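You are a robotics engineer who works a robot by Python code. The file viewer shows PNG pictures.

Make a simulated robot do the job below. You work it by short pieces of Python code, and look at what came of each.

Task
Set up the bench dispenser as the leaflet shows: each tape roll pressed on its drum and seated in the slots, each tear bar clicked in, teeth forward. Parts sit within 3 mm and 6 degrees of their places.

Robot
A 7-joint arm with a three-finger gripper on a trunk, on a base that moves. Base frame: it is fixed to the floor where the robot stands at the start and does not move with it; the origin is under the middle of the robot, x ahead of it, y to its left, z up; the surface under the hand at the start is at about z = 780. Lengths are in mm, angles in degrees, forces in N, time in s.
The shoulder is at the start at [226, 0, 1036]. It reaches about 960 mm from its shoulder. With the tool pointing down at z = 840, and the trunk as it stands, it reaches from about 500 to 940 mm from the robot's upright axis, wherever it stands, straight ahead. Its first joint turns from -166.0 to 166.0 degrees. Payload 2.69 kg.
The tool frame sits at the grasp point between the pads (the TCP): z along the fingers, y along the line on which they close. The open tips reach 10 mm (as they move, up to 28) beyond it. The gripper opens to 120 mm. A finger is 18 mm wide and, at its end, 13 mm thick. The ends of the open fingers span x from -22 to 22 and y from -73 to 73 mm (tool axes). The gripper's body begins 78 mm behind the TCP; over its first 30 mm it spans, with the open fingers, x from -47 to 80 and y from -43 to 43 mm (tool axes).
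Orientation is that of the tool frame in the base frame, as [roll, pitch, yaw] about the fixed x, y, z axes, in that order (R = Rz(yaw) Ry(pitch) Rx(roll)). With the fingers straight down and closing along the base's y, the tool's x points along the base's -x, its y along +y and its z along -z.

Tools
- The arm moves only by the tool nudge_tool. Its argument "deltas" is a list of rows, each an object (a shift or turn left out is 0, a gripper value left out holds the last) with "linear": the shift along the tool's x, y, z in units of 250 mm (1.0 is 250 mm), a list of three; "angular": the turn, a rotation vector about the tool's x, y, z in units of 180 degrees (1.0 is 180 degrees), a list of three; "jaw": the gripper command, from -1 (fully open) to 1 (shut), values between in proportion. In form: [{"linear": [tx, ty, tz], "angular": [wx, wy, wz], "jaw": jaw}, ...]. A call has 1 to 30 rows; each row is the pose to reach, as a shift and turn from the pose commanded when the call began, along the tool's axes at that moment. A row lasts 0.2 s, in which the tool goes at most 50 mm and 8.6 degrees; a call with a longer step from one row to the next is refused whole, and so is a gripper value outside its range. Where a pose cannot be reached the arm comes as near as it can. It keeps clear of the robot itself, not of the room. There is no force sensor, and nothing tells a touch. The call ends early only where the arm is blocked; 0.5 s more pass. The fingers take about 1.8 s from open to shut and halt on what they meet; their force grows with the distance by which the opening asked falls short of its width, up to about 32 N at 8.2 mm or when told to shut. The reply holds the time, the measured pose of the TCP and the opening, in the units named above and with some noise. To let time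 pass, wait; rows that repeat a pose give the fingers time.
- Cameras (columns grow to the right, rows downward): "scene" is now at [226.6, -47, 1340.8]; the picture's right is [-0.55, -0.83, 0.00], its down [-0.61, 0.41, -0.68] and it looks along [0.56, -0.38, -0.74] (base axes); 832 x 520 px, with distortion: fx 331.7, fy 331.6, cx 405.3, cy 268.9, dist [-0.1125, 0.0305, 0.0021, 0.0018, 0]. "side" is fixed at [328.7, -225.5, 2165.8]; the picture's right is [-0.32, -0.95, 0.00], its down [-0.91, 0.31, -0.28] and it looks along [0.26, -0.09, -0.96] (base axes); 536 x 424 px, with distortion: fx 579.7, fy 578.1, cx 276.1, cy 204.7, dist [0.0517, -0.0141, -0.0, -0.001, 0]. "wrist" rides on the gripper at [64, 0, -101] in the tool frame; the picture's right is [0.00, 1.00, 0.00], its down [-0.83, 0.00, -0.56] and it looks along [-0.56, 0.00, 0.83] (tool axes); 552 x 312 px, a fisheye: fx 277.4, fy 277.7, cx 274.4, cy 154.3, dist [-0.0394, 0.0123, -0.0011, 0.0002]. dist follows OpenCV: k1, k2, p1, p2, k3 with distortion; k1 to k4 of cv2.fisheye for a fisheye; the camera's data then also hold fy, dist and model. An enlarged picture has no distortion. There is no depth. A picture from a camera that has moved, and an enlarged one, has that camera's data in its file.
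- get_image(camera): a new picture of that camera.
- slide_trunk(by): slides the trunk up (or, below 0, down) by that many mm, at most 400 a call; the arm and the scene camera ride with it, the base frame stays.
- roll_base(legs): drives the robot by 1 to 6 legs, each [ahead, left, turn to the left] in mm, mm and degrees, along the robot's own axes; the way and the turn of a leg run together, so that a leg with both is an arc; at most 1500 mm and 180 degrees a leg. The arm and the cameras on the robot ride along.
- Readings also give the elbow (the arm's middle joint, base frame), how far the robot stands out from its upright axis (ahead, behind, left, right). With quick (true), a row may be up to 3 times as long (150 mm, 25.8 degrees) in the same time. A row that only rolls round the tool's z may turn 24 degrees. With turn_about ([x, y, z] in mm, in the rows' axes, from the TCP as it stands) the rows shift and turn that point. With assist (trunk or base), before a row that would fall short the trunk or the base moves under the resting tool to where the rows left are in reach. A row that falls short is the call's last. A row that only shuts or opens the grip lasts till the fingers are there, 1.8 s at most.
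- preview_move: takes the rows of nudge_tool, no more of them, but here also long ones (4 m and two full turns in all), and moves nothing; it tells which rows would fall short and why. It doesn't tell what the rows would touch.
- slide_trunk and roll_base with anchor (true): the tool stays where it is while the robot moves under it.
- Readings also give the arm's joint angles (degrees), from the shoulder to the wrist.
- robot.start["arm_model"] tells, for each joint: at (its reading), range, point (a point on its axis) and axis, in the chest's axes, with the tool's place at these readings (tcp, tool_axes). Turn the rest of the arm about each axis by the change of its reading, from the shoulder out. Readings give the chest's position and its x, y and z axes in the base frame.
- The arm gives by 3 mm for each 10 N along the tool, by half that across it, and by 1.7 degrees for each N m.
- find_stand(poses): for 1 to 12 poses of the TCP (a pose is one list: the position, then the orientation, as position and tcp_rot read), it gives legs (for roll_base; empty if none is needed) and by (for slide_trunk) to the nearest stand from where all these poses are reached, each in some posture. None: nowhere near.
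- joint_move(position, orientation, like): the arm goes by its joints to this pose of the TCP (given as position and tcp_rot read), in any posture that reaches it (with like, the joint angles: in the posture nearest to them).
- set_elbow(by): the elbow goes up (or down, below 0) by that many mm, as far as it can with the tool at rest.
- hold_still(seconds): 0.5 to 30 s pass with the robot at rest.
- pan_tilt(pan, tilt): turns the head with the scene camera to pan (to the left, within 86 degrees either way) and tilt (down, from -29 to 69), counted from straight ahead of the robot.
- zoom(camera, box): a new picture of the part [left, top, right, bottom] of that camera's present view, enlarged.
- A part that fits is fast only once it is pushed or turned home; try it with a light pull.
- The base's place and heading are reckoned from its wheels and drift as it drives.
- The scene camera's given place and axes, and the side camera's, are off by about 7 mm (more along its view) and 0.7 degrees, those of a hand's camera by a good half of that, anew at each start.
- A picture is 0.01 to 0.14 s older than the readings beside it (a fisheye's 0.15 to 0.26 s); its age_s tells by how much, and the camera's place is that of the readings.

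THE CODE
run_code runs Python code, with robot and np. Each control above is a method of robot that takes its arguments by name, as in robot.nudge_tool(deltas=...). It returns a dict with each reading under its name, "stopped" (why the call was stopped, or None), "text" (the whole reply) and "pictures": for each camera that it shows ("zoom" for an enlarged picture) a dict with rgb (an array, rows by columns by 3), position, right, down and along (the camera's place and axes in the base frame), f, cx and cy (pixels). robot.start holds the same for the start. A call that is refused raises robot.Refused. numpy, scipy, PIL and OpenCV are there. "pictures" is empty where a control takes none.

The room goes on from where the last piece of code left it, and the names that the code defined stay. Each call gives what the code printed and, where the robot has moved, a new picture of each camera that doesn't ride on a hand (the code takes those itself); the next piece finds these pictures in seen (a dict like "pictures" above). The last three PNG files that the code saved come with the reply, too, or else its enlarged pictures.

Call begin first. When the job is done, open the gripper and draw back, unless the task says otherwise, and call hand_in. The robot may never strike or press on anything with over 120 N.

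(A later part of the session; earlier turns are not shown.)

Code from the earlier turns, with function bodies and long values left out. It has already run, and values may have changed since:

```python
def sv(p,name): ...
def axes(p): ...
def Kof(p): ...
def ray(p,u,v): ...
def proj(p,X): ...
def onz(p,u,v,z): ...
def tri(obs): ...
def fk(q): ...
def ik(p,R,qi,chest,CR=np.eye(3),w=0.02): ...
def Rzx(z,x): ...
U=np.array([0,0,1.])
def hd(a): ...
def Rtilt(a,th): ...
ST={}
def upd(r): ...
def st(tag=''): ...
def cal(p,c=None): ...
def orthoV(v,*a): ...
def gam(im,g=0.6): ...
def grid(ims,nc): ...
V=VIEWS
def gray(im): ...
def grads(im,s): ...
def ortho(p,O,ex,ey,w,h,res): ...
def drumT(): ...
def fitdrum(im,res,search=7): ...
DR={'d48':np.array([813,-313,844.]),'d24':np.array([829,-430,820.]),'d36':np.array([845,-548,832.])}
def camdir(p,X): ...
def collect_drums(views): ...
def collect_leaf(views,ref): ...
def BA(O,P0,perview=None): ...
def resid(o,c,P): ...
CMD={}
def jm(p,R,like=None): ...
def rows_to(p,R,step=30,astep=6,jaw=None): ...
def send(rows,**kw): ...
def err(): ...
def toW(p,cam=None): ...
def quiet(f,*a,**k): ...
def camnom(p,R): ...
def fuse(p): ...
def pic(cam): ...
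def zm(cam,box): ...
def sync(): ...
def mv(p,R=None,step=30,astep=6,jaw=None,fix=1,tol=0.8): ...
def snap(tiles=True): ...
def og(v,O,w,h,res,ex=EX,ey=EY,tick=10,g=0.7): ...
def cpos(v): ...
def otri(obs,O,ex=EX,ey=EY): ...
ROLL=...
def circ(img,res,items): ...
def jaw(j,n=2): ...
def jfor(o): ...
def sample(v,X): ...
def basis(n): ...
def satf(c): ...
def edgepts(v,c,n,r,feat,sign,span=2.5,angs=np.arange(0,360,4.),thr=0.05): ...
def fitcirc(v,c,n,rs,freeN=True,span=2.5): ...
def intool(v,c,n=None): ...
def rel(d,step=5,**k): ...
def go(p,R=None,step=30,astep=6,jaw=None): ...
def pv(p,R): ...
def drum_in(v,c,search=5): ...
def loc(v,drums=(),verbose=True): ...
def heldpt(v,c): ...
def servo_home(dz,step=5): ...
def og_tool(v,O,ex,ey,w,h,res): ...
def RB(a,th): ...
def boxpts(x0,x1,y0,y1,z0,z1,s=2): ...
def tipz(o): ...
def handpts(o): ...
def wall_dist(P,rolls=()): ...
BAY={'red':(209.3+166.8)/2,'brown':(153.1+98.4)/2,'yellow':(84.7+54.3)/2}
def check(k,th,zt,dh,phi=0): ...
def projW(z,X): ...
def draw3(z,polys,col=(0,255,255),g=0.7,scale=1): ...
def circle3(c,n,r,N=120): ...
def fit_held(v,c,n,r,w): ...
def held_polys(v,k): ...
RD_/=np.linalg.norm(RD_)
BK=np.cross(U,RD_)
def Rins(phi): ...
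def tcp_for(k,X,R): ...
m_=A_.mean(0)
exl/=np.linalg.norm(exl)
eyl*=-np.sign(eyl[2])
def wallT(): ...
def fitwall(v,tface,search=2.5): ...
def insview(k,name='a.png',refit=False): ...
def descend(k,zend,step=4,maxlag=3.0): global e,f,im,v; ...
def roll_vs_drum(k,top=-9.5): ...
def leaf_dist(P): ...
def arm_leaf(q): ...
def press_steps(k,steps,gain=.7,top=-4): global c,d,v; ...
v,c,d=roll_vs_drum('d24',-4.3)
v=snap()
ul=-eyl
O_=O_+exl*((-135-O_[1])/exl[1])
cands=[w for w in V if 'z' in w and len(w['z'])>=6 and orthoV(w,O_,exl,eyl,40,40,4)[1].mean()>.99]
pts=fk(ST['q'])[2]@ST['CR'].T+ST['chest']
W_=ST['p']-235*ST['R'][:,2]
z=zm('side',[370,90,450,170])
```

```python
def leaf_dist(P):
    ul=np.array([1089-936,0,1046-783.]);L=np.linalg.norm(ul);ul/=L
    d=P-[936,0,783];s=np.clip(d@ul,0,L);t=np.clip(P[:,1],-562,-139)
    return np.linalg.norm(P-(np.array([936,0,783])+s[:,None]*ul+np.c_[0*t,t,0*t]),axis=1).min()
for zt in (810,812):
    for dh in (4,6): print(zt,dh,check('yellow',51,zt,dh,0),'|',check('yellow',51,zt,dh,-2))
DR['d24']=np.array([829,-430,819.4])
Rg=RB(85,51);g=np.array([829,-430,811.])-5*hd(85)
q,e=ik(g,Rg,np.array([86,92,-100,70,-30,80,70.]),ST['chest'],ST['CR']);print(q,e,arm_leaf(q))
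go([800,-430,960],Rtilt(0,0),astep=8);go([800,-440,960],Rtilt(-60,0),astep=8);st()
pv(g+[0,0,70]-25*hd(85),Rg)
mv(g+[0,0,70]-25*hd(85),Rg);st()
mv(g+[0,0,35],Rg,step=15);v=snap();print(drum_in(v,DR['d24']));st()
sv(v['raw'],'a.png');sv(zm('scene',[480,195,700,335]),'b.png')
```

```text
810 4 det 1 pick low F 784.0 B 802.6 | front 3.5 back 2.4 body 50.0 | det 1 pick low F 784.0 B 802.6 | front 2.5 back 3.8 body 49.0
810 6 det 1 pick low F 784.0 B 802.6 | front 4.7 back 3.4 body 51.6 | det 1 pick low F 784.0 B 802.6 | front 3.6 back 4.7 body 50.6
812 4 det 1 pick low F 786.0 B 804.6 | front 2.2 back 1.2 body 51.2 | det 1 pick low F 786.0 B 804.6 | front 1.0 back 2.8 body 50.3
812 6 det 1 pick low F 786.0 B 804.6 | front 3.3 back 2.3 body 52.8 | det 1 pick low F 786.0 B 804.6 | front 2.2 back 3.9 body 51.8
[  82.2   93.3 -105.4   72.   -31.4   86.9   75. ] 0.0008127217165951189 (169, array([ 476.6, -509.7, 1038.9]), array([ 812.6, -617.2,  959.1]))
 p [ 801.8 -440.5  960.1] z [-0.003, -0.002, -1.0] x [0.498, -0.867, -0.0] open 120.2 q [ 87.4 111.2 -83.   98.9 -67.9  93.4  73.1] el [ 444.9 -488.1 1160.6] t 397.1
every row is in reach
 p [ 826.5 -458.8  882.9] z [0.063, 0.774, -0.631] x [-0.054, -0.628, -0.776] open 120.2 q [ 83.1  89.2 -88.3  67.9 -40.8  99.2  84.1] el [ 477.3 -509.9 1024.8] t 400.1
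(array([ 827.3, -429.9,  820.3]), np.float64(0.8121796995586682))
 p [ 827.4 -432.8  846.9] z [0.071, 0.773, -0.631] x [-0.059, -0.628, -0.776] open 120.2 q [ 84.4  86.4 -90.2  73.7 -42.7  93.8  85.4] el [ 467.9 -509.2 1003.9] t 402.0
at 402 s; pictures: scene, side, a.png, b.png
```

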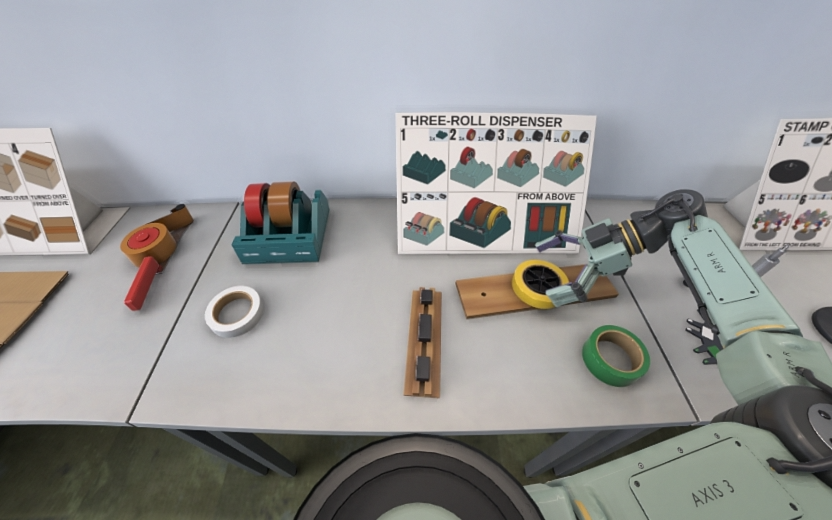

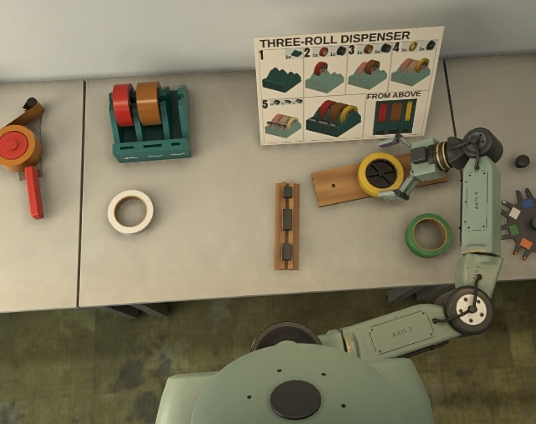

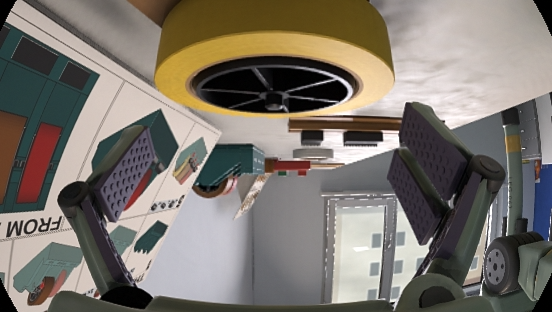

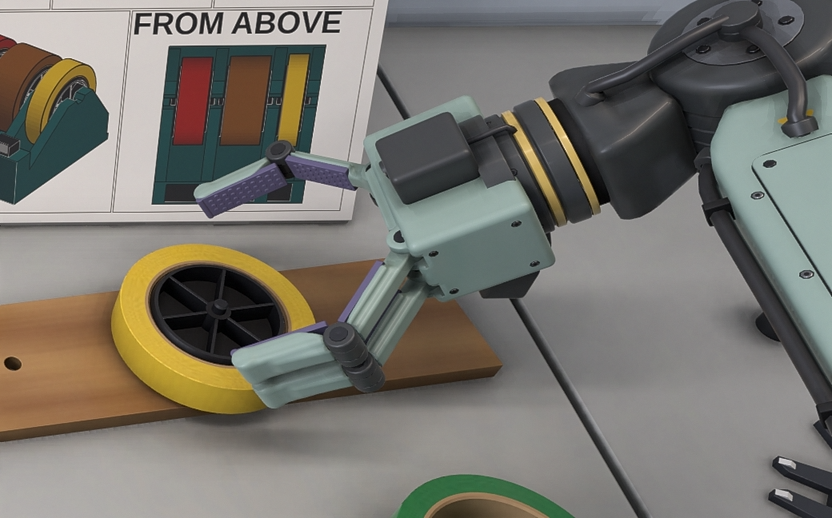

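```python
g=np.array([828.2,-430,810.5])-5*hd(85)
def see_roll(k,top):
    v=snap();p=v['raw'];n0=p['eR'].T@U;c0=p['eR'].T@(np.array(top)-p['ep'])
    c,n,e=fit_held(v,c0,n0,ROLL[k]['r'],ROLL[k]['w']);h=np.cross([0,1,0],n0);h*=np.sign(h[2])
    print('top above TCP %.1f ahead %.1f side %.1f'%(c@n0,c@h,c[1]),n.round(3).tolist(),e,heldpt(v,c),p['ep']);return v,c,n0
mv(g+[0,0,20],Rg,step=8);v,c,n0=see_roll('yellow',[828.2,-430,817.7])
mv(g+[0,0,8],Rg,step=5);v,c,n0=see_roll('yellow',[828.2,-430,817.7])
mv(g+[0,0,2],Rg,step=3);v,c,n0=see_roll('yellow',[828.2,-430,817.7])
sv(og_tool(v,c-n0*10,[0,1,0],n0,150,80,0.15),'c.png');sv(zm('scene',[490,225,660,335]),'b.png')
```

```text
top above TCP -11.5 ahead 5.8 side 0.6 [-0.771, 0.002, -0.636] 0.039 [ 826.8 -429.7  818.9] [ 826.9 -435.5  830.4]
top above TCP 2.0 ahead 5.8 side 0.6 [-0.771, -0.004, -0.637] 0.083 [ 828.6 -428.7  819.3] [ 828.6 -434.6  817.3]
top above TCP 6.4 ahead 4.9 side 0.5 [-0.77, -0.004, -0.638] 0.093 [ 828.2 -431.   819.4] [ 828.2 -436.   813. ]
at 408 s; pictures: scene, side, c.png, b.png
```

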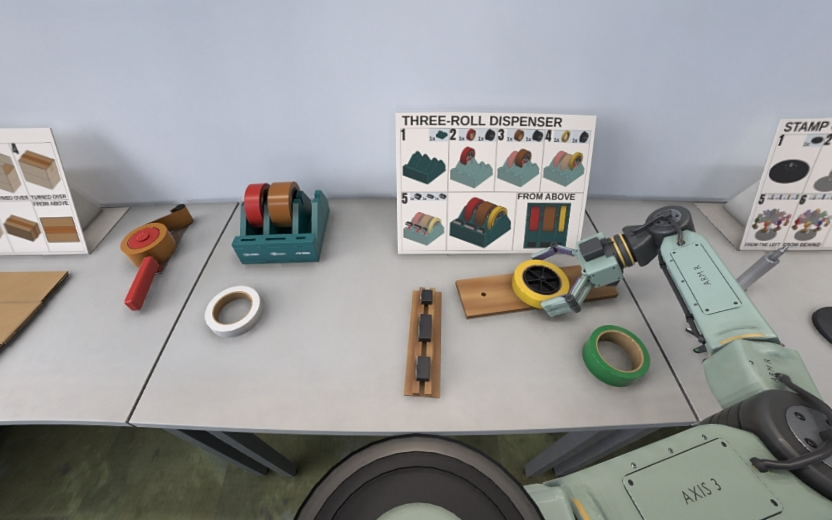

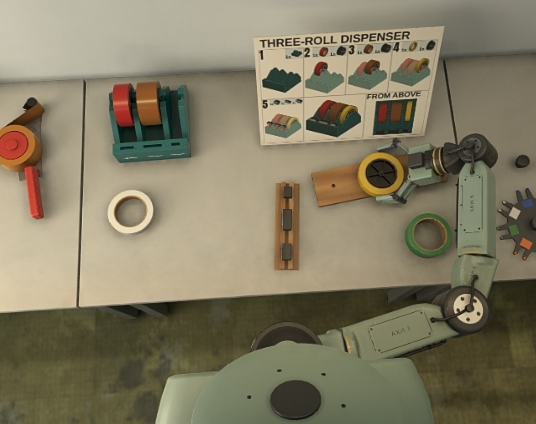

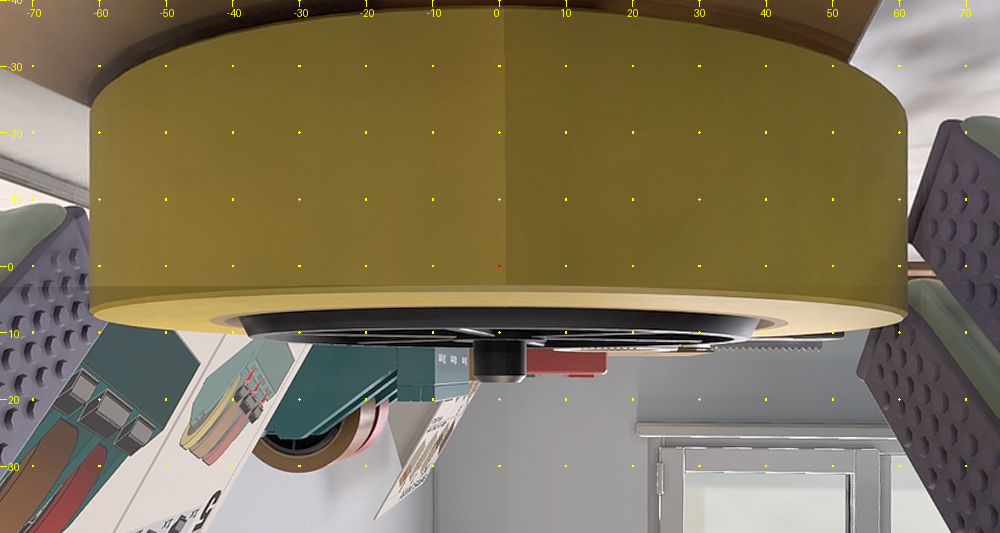

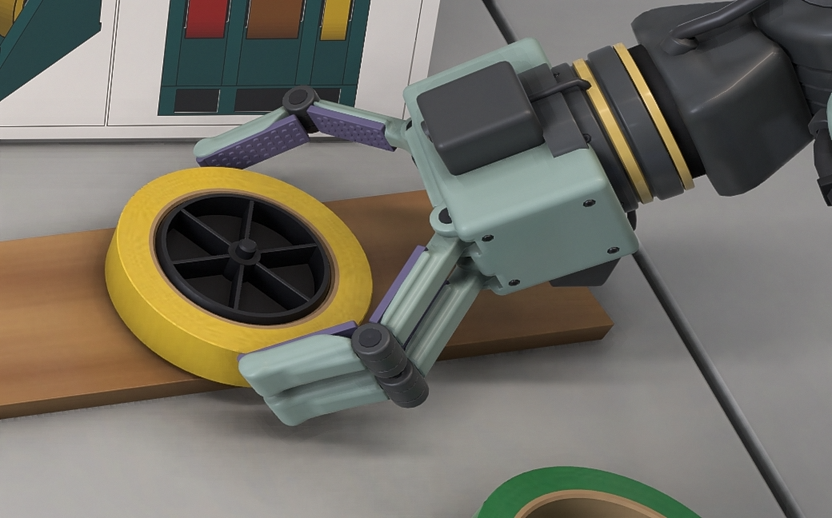

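```python
rel([0,0,-1.5]);v,c,n0=see_roll('yellow',[828.2,-430,818.5])
jaw(jfor(115));jaw(1);st('closed');print(err())
n0=ST['R'].T@U
rel([0,0,4],step=2);rel([0,0,8],step=2);rel([0,0,70],step=12);st()
v=snap();c,n,e=fit_held(v,c,n0,55,24);print(c.round(2).tolist(),n.round(4).tolist(),n0.round(4).tolist(),e)
HOLD=dict(c=c,n=(n+n0)/np.linalg.norm(n+n0),face=1.2)
z=zm('wrist',[130,20,420,200]);sv(draw3(z,held_polys(z,'yellow'),scale=2)[350:950],'a.png')
sv(og_tool(v,c,[0,1,0],HOLD['n'],120,24,0.12),'c.png')
```

```text
top above TCP 7.4 ahead 5.0 side 0.5 [-0.772, -0.005, -0.635] 0.102 [ 827.5 -429.5  819.2] [ 827.5 -434.6  811.8]
closed p [ 826.1 -435.2  811.1] z [0.072, 0.775, -0.628] x [-0.053, -0.626, -0.778] open 109.9 q [ 84.1  83.8 -92.1  72.6 -44.7  92.5  82.7] el [ 463.7 -510.6  989.8] t 410.7
[-1.67, -0.24, 0.1, 0.08, -0.26, -0.11]
 p [ 829.  -434.5  897.6] z [0.07, 0.773, -0.631] x [-0.053, -0.628, -0.776] open 109.9 q [ 84.1  90.1 -87.4  73.4 -39.7  96.2  87.9] el [ 466.2 -513.1 1029.3] t 414.1
[-8.8, 0.25, -0.65] [-0.771, -0.0023, -0.6368] [-0.7782, -0.0044, -0.6279] 0.062
at 415 s; pictures: scene, side, a.png, c.png
```

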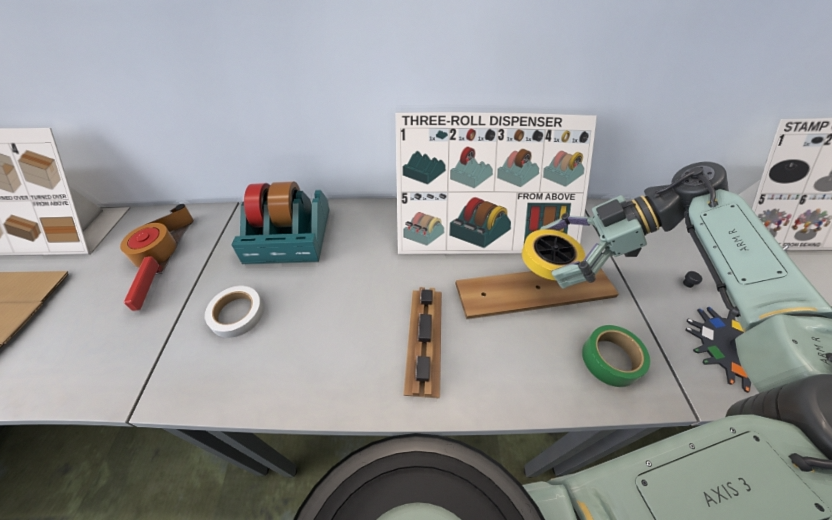

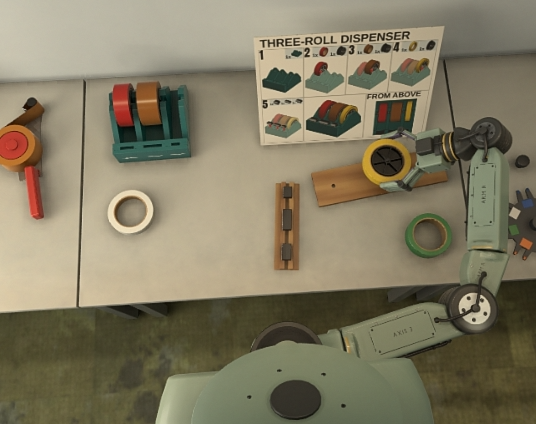

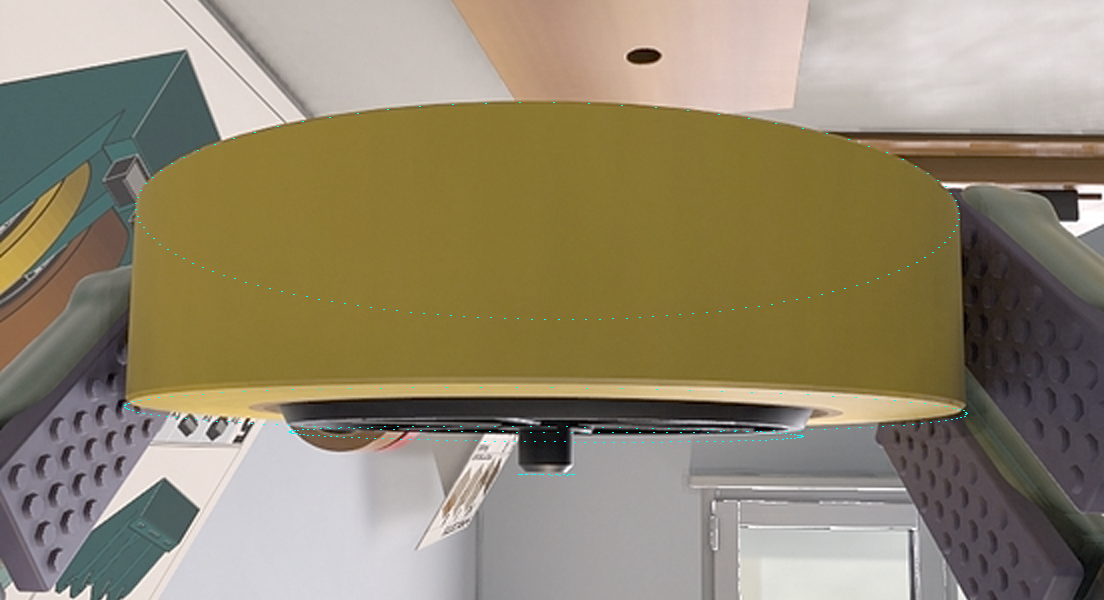

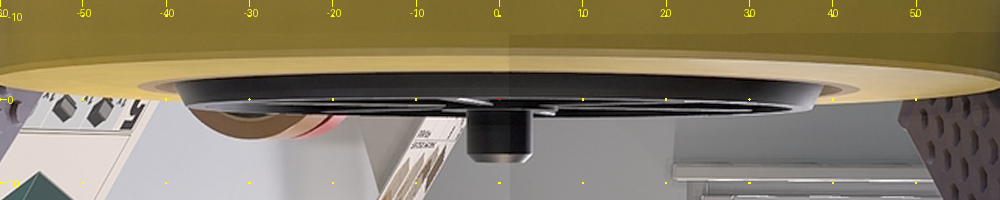

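```python
sync()
go([790,-420,990],Rtilt(-90,-15),step=25);st()
go([790,-250,1020],Rtilt(-10,0),step=25)
go([880,40,1020],Rtilt(80,10),step=25);st()
Ri=Rins(1.5)
mv(tcp_for('yellow',[1046.3,BAY['yellow']-1,980],Ri),Ri,step=20);st();print(arm_leaf(ST['q']))
mv(tcp_for('yellow',[1046.3,BAY['yellow']-1,938],Ri),Ri,step=12);st();print(arm_leaf(ST['q']))
q,e=ik(tcp_for('yellow',[1046.3,BAY['yellow']-1,854],Ri),Ri,ST['q'],ST['chest'],ST['CR']);print(arm_leaf(q))
v,f,e,im=insview('yellow',refit=True);sv(v['raw'],'b.png');sv(zm('side',[130,20,330,170]),'c.png')
```

```text
p [ 789.3 -419.3  986.2] z [0.0, 0.259, -0.966] x [0.0, -0.966, -0.259] open 109.9 q [ 90.  111.3 -82.   94.6 -53.1  93.8  98. ] el [ 427.3 -489.  1164.7] t 416.5
 p [ 879.1   41.3 1020.4] z [0.029, 0.176, -0.984] x [0.169, 0.969, 0.179] open 109.9 q [ 30.  105.2 -71.   92.8 -70.8  97.5 -12. ] el [ 711.4 -300.4 1131.6] t 423.4
 p [1045.6   63.6  985.2] z [0.013, 0.632, -0.775] x [-0.02, 0.775, 0.632] open 109.9 q [ 20.4  91.  -66.5  58.2 -71.4  85.1 -51.2] el [ 745.8 -251.6 1048.5] t 426.1
(126, array([ 746.6, -255. , 1048.6]), array([1043.7,  -86.1, 1167. ]))
 p [1044.9   62.7  942.1] z [0.022, 0.631, -0.775] x [-0.027, 0.776, 0.631] open 109.9 q [ 22.2  87.1 -68.3  62.2 -73.3  81.8 -51.7] el [ 744.1 -261.6 1021.5] t 427.7
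(103, array([ 744. , -265.6, 1023. ]), array([1040.8,  -85.3, 1124.4]))
(65, array([ 738.8, -270.5,  978.3]), array([1042.9,  -85. , 1041.4]))
in hand [-8.86, 0.22, -0.79] [-0.7696, -0.005, -0.6385] 0.049
axle z 937.5 cmd-z -0.5 | need back 0.38 right 0.03 | wall fit [-0.05, 0.74, -0.15, -0.0] 0.97 | axis [0.003, -1.0, 0.0]
at 428 s; pictures: scene, side, a.png, b.png, c.png
```

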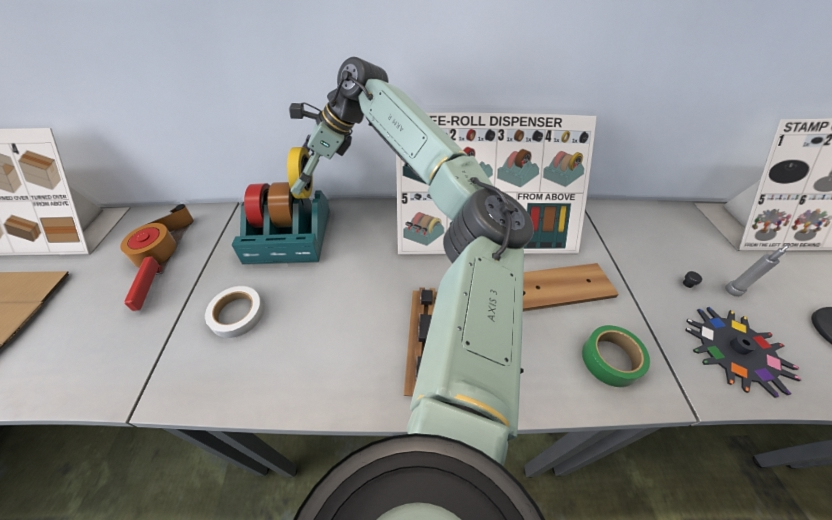

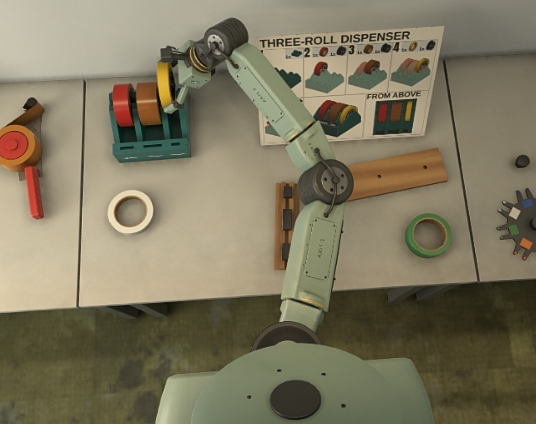

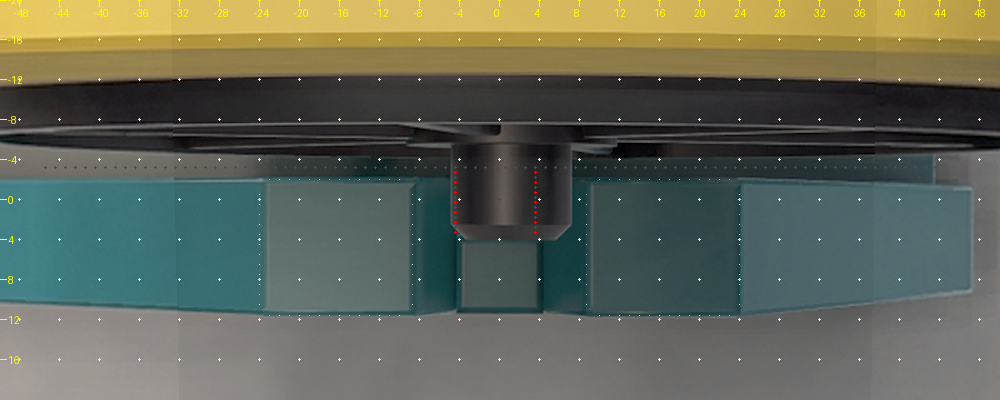

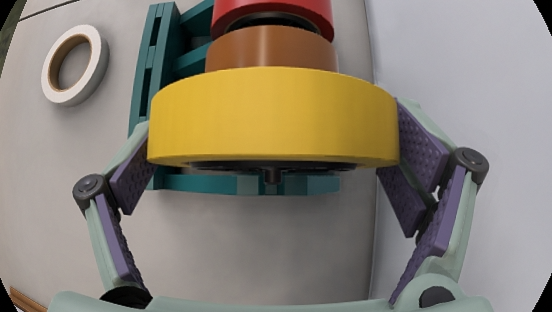

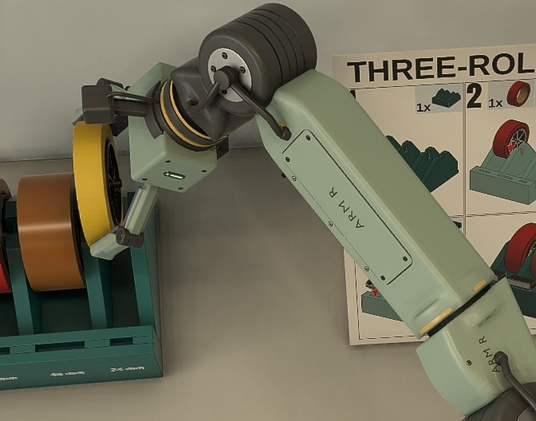

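```python
upd(robot.set_elbow(by=70));st();print(arm_leaf(ST['q']));sync()
v,f,e,im=insview('yellow')
descend('yellow',881,step=4)
print(arm_leaf(ST['q']))
sv(zm('scene',[250,100,470,280]),'b.png');sv(zm('side',[130,20,330,170]),'c.png')
```

```text
p [1045.1   62.9  942. ] z [0.017, 0.634, -0.773] x [-0.026, 0.773, 0.633] open 109.9 q [ 24.5 100.7 -91.6  61.7 -47.9  69.9 -59. ] el [ 732.8 -273.6 1095.3] t 429.4
(101, array([ 734.9, -274.4, 1094.4]), array([1042.6,  -86.5, 1123.6]))
axle z 937.4 cmd-z 0.3 | need back 0.21 right -0.13 | wall fit [0.53, 0.36, -0.15, -0.03] 0.97 | axis [0.006, -1.0, -0.0]
axle z 932.7 cmd-z -0.5 | need back -0.07 right 0.27 | wall fit [-0.49, 0.73, -0.17, -0.03] 0.97 | axis [0.007, -1.0, -0.0]
axle z 929.1 cmd-z -0.0 | need back 1.07 right 0.89 | wall fit [0.07, 1.42, -0.15, -0.06] 0.99 | axis [0.006, -1.0, -0.0]
axle z 924.5 cmd-z -0.7 | need back -0.32 right 0.20 | wall fit [0.32, 0.16, -0.1, 0.02] 0.97 | axis [0.007, -1.0, -0.0]
axle z 921.2 cmd-z 0.1 | need back 0.41 right 0.65 | wall fit [0.31, 0.79, -0.08, 0.05] 0.98 | axis [0.007, -1.0, 0.0]
axle z 916.6 cmd-z -0.6 | need back -0.50 right -1.05 | wall fit [0.46, 1.46, -0.14, 0.07] 0.99 | axis [0.007, -1.0, 0.0]
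axle z 912.8 cmd-z -0.3 | need back 0.74 right 0.11 | wall fit [-0.31, -0.22, -0.1, 0.11] 0.99 | axis [0.005, -1.0, -0.0]
axle z 908.6 cmd-z -0.5 | need back 1.38 right -0.52 | wall fit [0.25, 1.27, -0.07, 0.15] 0.99 | axis [0.006, -1.0, -0.0]
axle z 905.8 cmd-z 0.6 | need back 0.26 right 0.10 | wall fit [0.03, -0.29, 0.01, 0.16] 0.99 | axis [0.006, -1.0, 0.0]
axle z 900.7 cmd-z -0.5 | need back -1.71 right -0.18 | wall fit [-0.52, 0.03, -0.2, 0.13] 0.99 | axis [0.007, -1.0, 0.0]
axle z 897.2 cmd-z 0.0 | need back -1.02 right -0.16 | wall fit [0.49, 1.92, -0.12, 0.13] 0.99 | axis [0.007, -1.0, 0.001]
axle z 893.1 cmd-z -0.1 | need back 0.74 right 0.25 | wall fit [-0.17, 1.21, -0.01, 0.08] 0.99 | axis [0.007, -1.0, -0.001]
axle z 888.7 cmd-z -0.4 | need back 0.44 right 0.57 | wall fit [-0.16, 0.29, 0.0, 0.12] 1.00 | axis [0.007, -1.0, 0.0]
axle z 886.1 cmd-z 1.0 | need back -0.74 right -0.22 | wall fit [-0.04, 0.43, 0.06, 0.14] 1.00 | axis [0.007, -1.0, 0.0]
axle z 882.6 cmd-z 1.4 | need back -0.05 right 0.42 | wall fit [0.34, 0.3, -0.11, -0.03] 1.00 | axis [0.008, -1.0, -0.0]
axle z 881.2 cmd-z 0.2 | need back 0.08 right -0.64 | wall fit [1.0, 0.49, -0.03, 0.17] 1.00 | axis [0.007, -1.0, 0.0]
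(73, array([ 737.1, -280.4, 1065.3]), array([1042.8,  -87.1, 1067.8]))
at 451 s; pictures: scene, side, a.png, b.png, c.png
```

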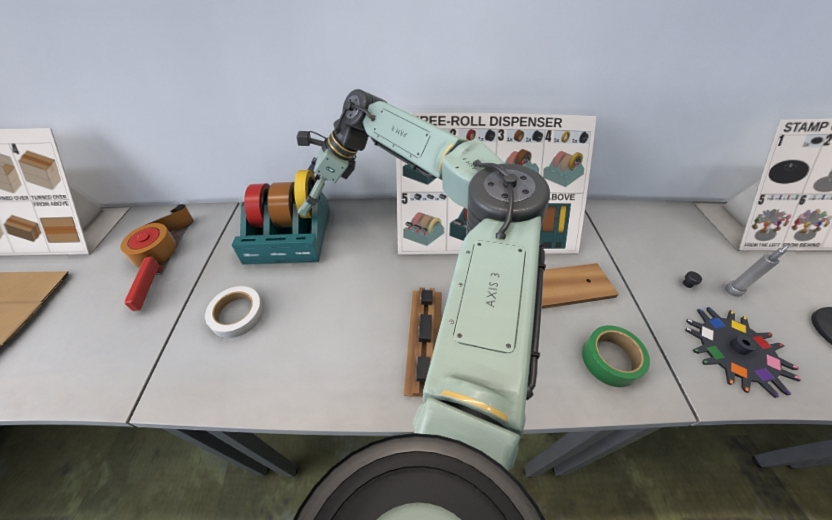

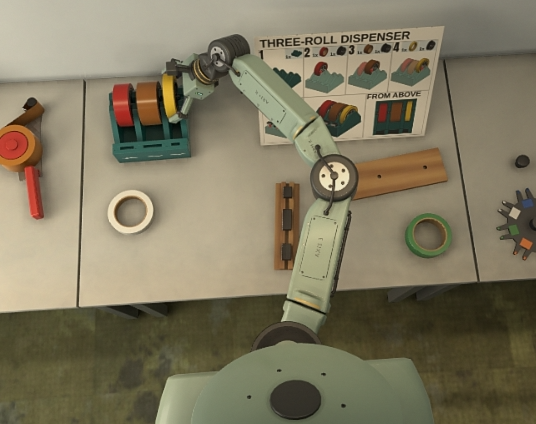

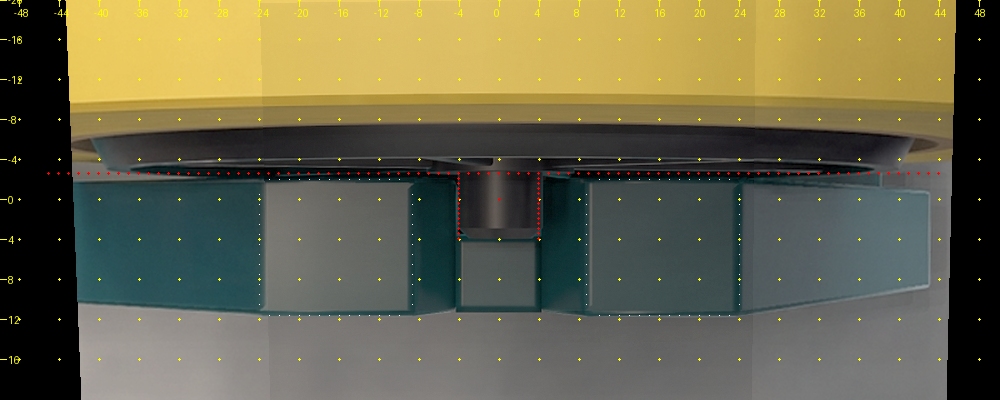

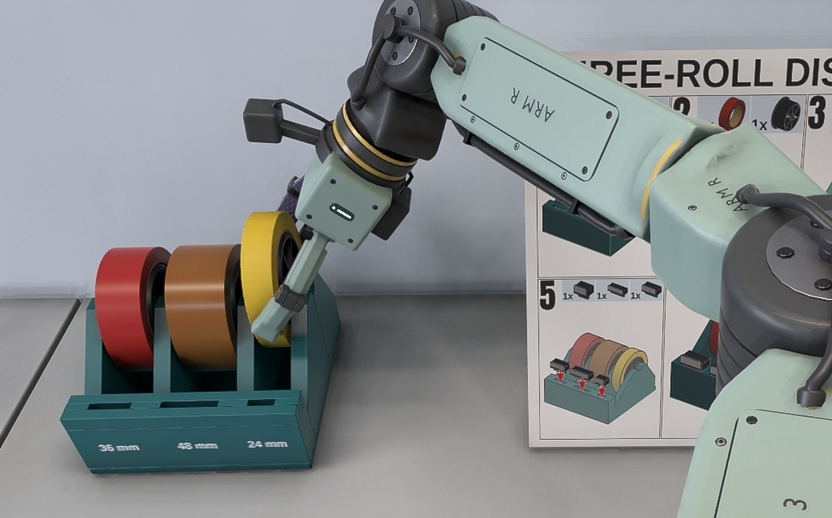

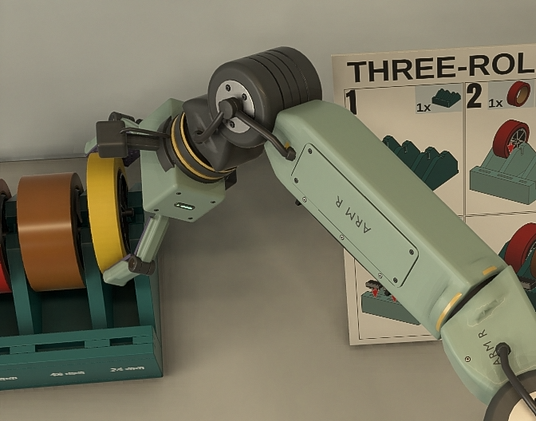

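```python
descend('yellow',851,step=3)
print(arm_leaf(ST['q']))
sv(zm('scene',[250,100,470,280]),'b.png');sv(zm('side',[130,20,330,170]),'c.png')
```

```text
axle z 877.9 cmd-z -0.1 | need back -0.04 right -0.41 | wall fit [0.51, 0.79, 0.02, 0.16] 1.00 | axis [0.007, -1.0, 0.0]
axle z 874.2 cmd-z -0.8 | need back -0.13 right -0.04 | wall fit [-0.57, 1.03, -0.05, 0.18] 1.00 | axis [0.006, -1.0, 0.0]
axle z 871.8 cmd-z -0.2 | need back -1.21 right 0.19 | wall fit [-0.41, 0.71, -0.15, -0.04] 1.00 | axis [0.007, -1.0, -0.001]
axle z 869.2 cmd-z 0.2 | need back 0.62 right -0.62 | wall fit [0.98, 1.58, 0.06, 0.18] 1.00 | axis [0.006, -1.0, -0.0]
axle z 865.0 cmd-z -1.0 | need back -0.59 right 1.00 | wall fit [0.51, 0.79, -0.19, 0.19] 1.00 | axis [0.006, -1.0, 0.0]
axle z 863.5 cmd-z 0.5 | need back 0.30 right 0.24 | wall fit [-0.49, 0.5, -0.03, 0.1] 1.00 | axis [0.007, -1.0, -0.0]
axle z 860.1 cmd-z 0.1 | need back 0.58 right 0.11 | wall fit [0.36, 0.08, -0.06, 0.19] 1.00 | axis [0.006, -1.0, -0.001]
axle z 857.3 cmd-z 0.3 | need back 0.31 right -0.35 | wall fit [-0.6, 1.1, -0.11, 0.0] 1.00 | axis [0.008, -1.0, -0.0]
axle z 854.9 cmd-z 0.9 | need back -0.75 right 0.16 | wall fit [-0.17, 1.42, -0.14, 0.01] 1.00 | axis [0.008, -1.0, 0.0]
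axle z 854.3 cmd-z 3.3 | need back 0.41 right -0.62 | wall fit [0.11, 0.87, 0.08, 0.19] 1.00 | axis [0.008, -1.0, 0.001]
(65, array([ 737.6, -281.4, 1051.2]), array([1042.1,  -86.5, 1040.9]))
at 463 s; pictures: scene, side, a.png, b.png, c.png
```

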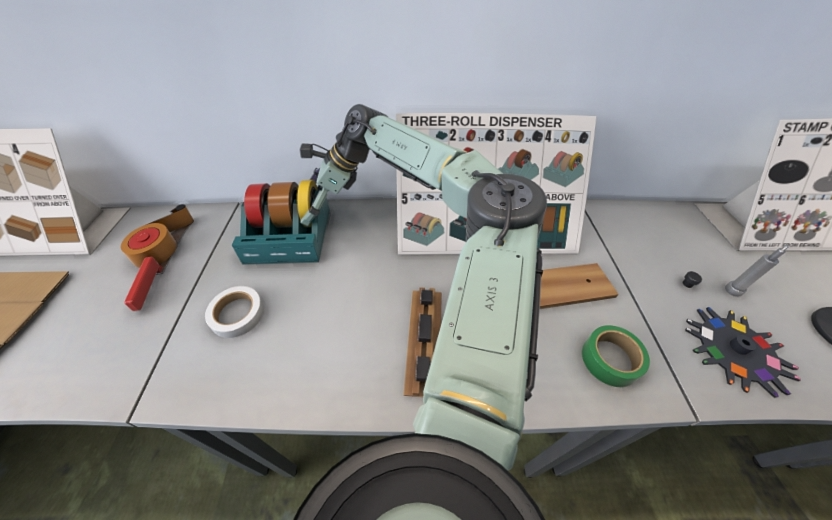

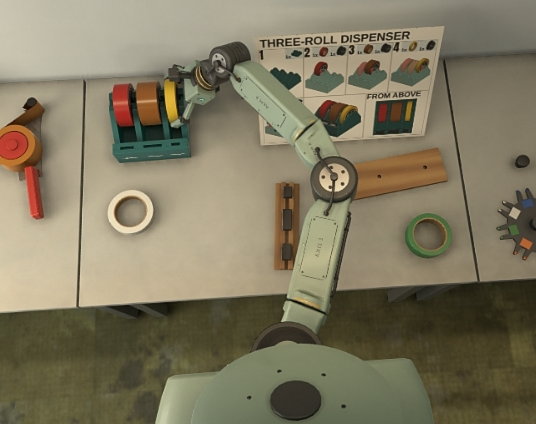

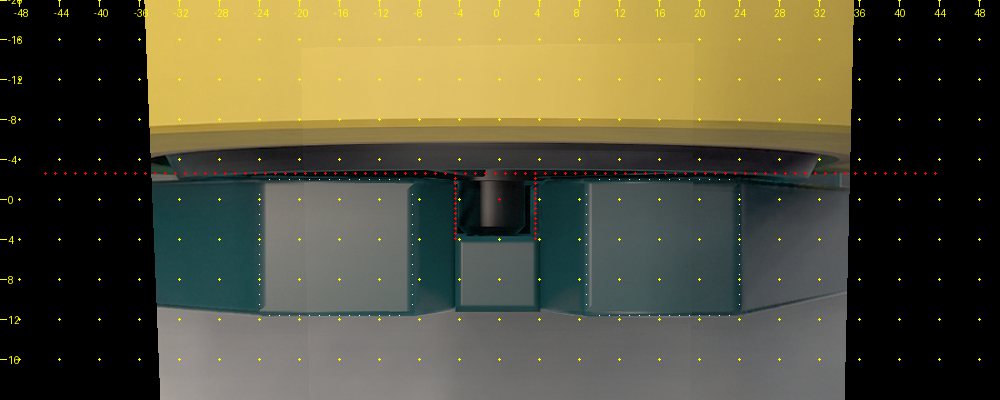

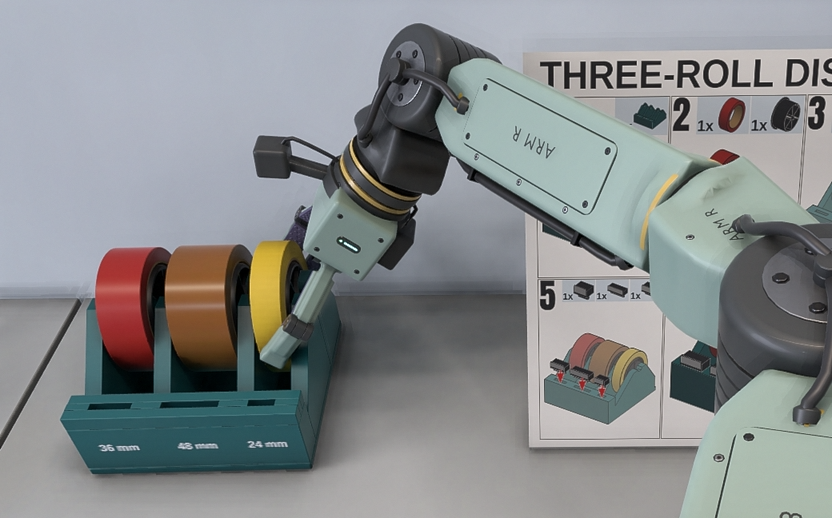

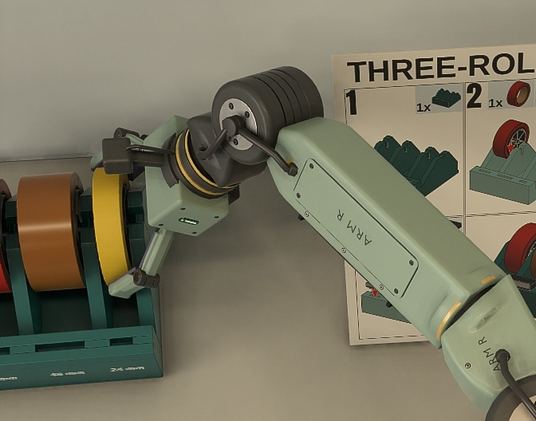

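```python
rel([0,0,2.5]);jaw(-1);sync();go(CMD['p']+[0,0,20],step=7);go(CMD['p']+[0,0,90],step=20);st()
v=snap();sv(v['raw'],'c.png')
go([960,110,990],Rtilt(90,10))
iS=len(V)
for p_,a in [([935,110,945],90),([940,150,945],180)]:
    mv(p_,Rtilt(a,0));v=snap();st()
sv(np.vstack([og(w,[932,131,847],200,44,0.18,ex=RD_,ey=-BK) for w in (V[21],V[22],V[23],V[24],V[iS],V[iS+1])]),'a.png')
sv(v['raw'],'b.png')
```

```text
p [1043.9   62.4  966.3] z [0.017, 0.632, -0.774] x [-0.026, 0.775, 0.632] open 119.9 q [ 24.  103.1 -90.8  60.2 -46.6  72.1 -58.4] el [ 733.3 -265.6 1106.2] t 466.5
 p [934.3 110.2 945.7] z [-0.0, -0.0, -1.0] x [-0.002, 1.0, 0.0] open 119.9 q [ 11.  112.3 -95.9  73.4 -67.   90.9 -29.1] el [ 731.8 -188.2 1161.7] t 470.2
 p [940.  148.8 945.1] z [-0.002, 0.002, -1.0] x [-1.0, 0.0, 0.002] open 119.9 q [   4.4  106.3  -89.7   66.3  -75.    96.7 -117.5] el [ 745.  -150.9 1128. ] t 474.5
at 475 s; pictures: scene, side, c.png, a.png, b.png
```

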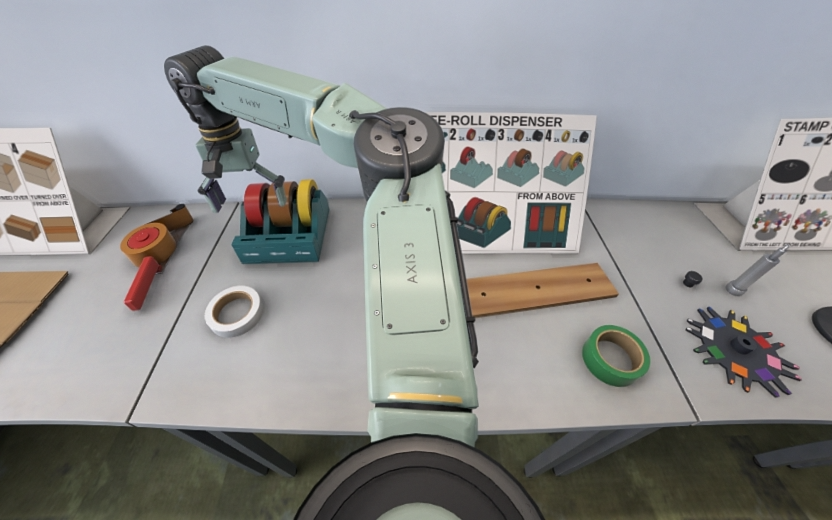

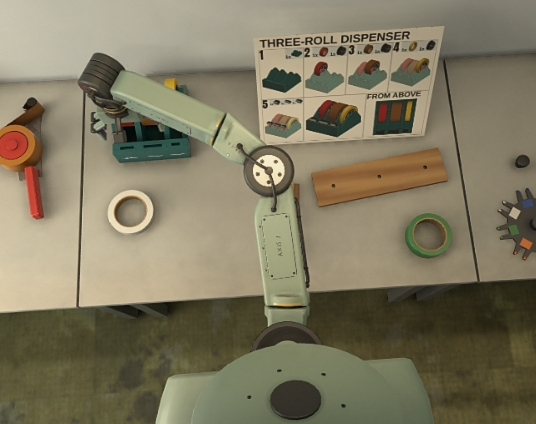

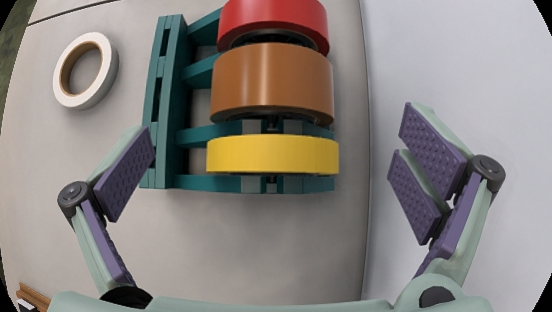

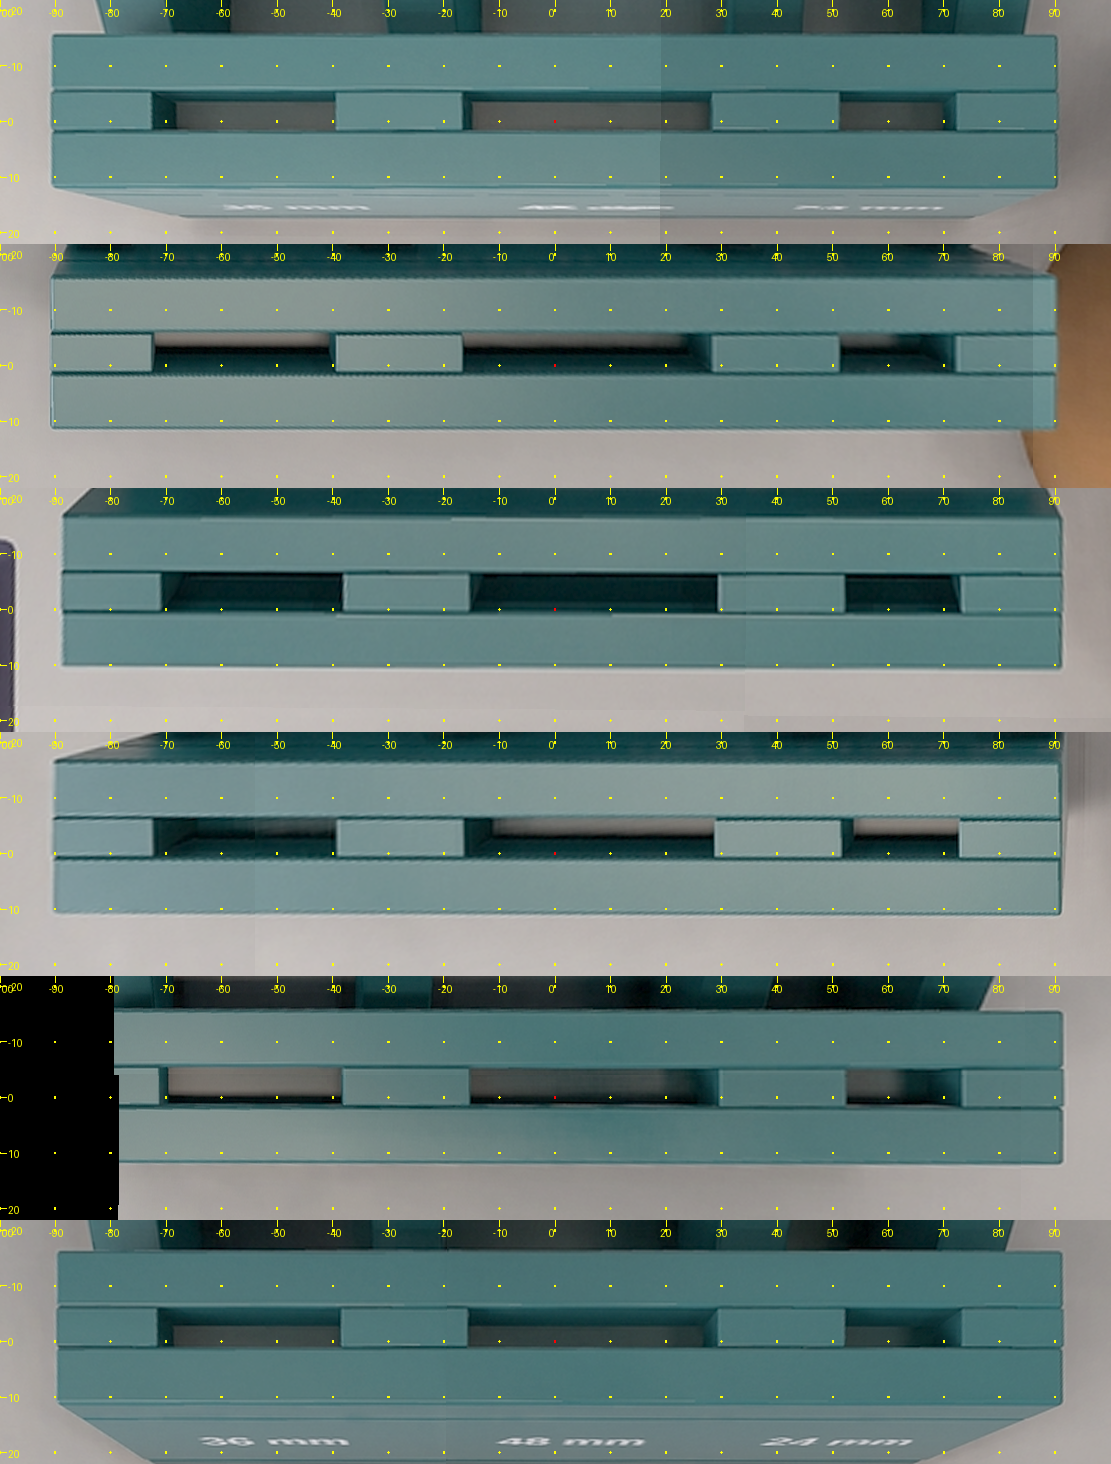

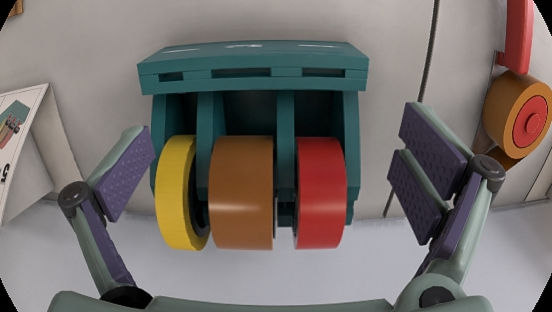

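```python
go([850,20,960],Rtilt(180,0))
iB=len(V)
for p_,a,th in [([765,-190,900],180,0),([730,-170,890],90,0),([715,-190,890],0,0),([730,-215,890],-90,0)]:
    if a==-90: pv(p_,Rtilt(a,th))
    mv(p_,Rtilt(a,th),astep=8);v=snap();st()
sv(grid([w['raw']['rgb'] for w in V[iB:]],2),'b.png')
sv(np.vstack([og(w,[725,-192,812],200,56,0.18,ex=[1,0,0],ey=[0,-1,0],g=0.55) for w in V[iB:]]),'a.png')
```

```text
p [ 763.6 -189.3  900.7] z [-0.002, -0.007, -1.0] x [-1.0, 0.002, 0.002] open 119.9 q [  69.8  100.4  -76.9  127.2  -73.9   94.3 -121.2] el [ 549.3 -477.2 1099.4] t 479.2
 p [ 729.3 -170.7  890.3] z [0.007, -0.002, -1.0] x [-0.002, 1.0, -0.002] open 119.9 q [ 72.6 108.6 -80.  134.2 -70.1  84.  -28.4] el [ 530.4 -472.4 1149.5] t 483.1
 p [ 712.7 -190.   891.5] z [0.004, -0.003, -1.0] x [1.0, 0.005, 0.003] open 119.9 q [ 78.3 110.6 -78.8 136.5 -68.1  82.6  58.2] el [ 494.  -477.3 1158.7] t 486.8
every row is in reach
 p [ 729.2 -215.   890.3] z [-0.002, -0.0, -1.0] x [0.002, -1.0, 0.0] open 119.9 q [ 79.9 109.6 -80.  133.2 -68.9  83.7 143.2] el [ 488.6 -479.9 1158.1] t 490.6
at 491 s; pictures: scene, side, b.png, a.png
```

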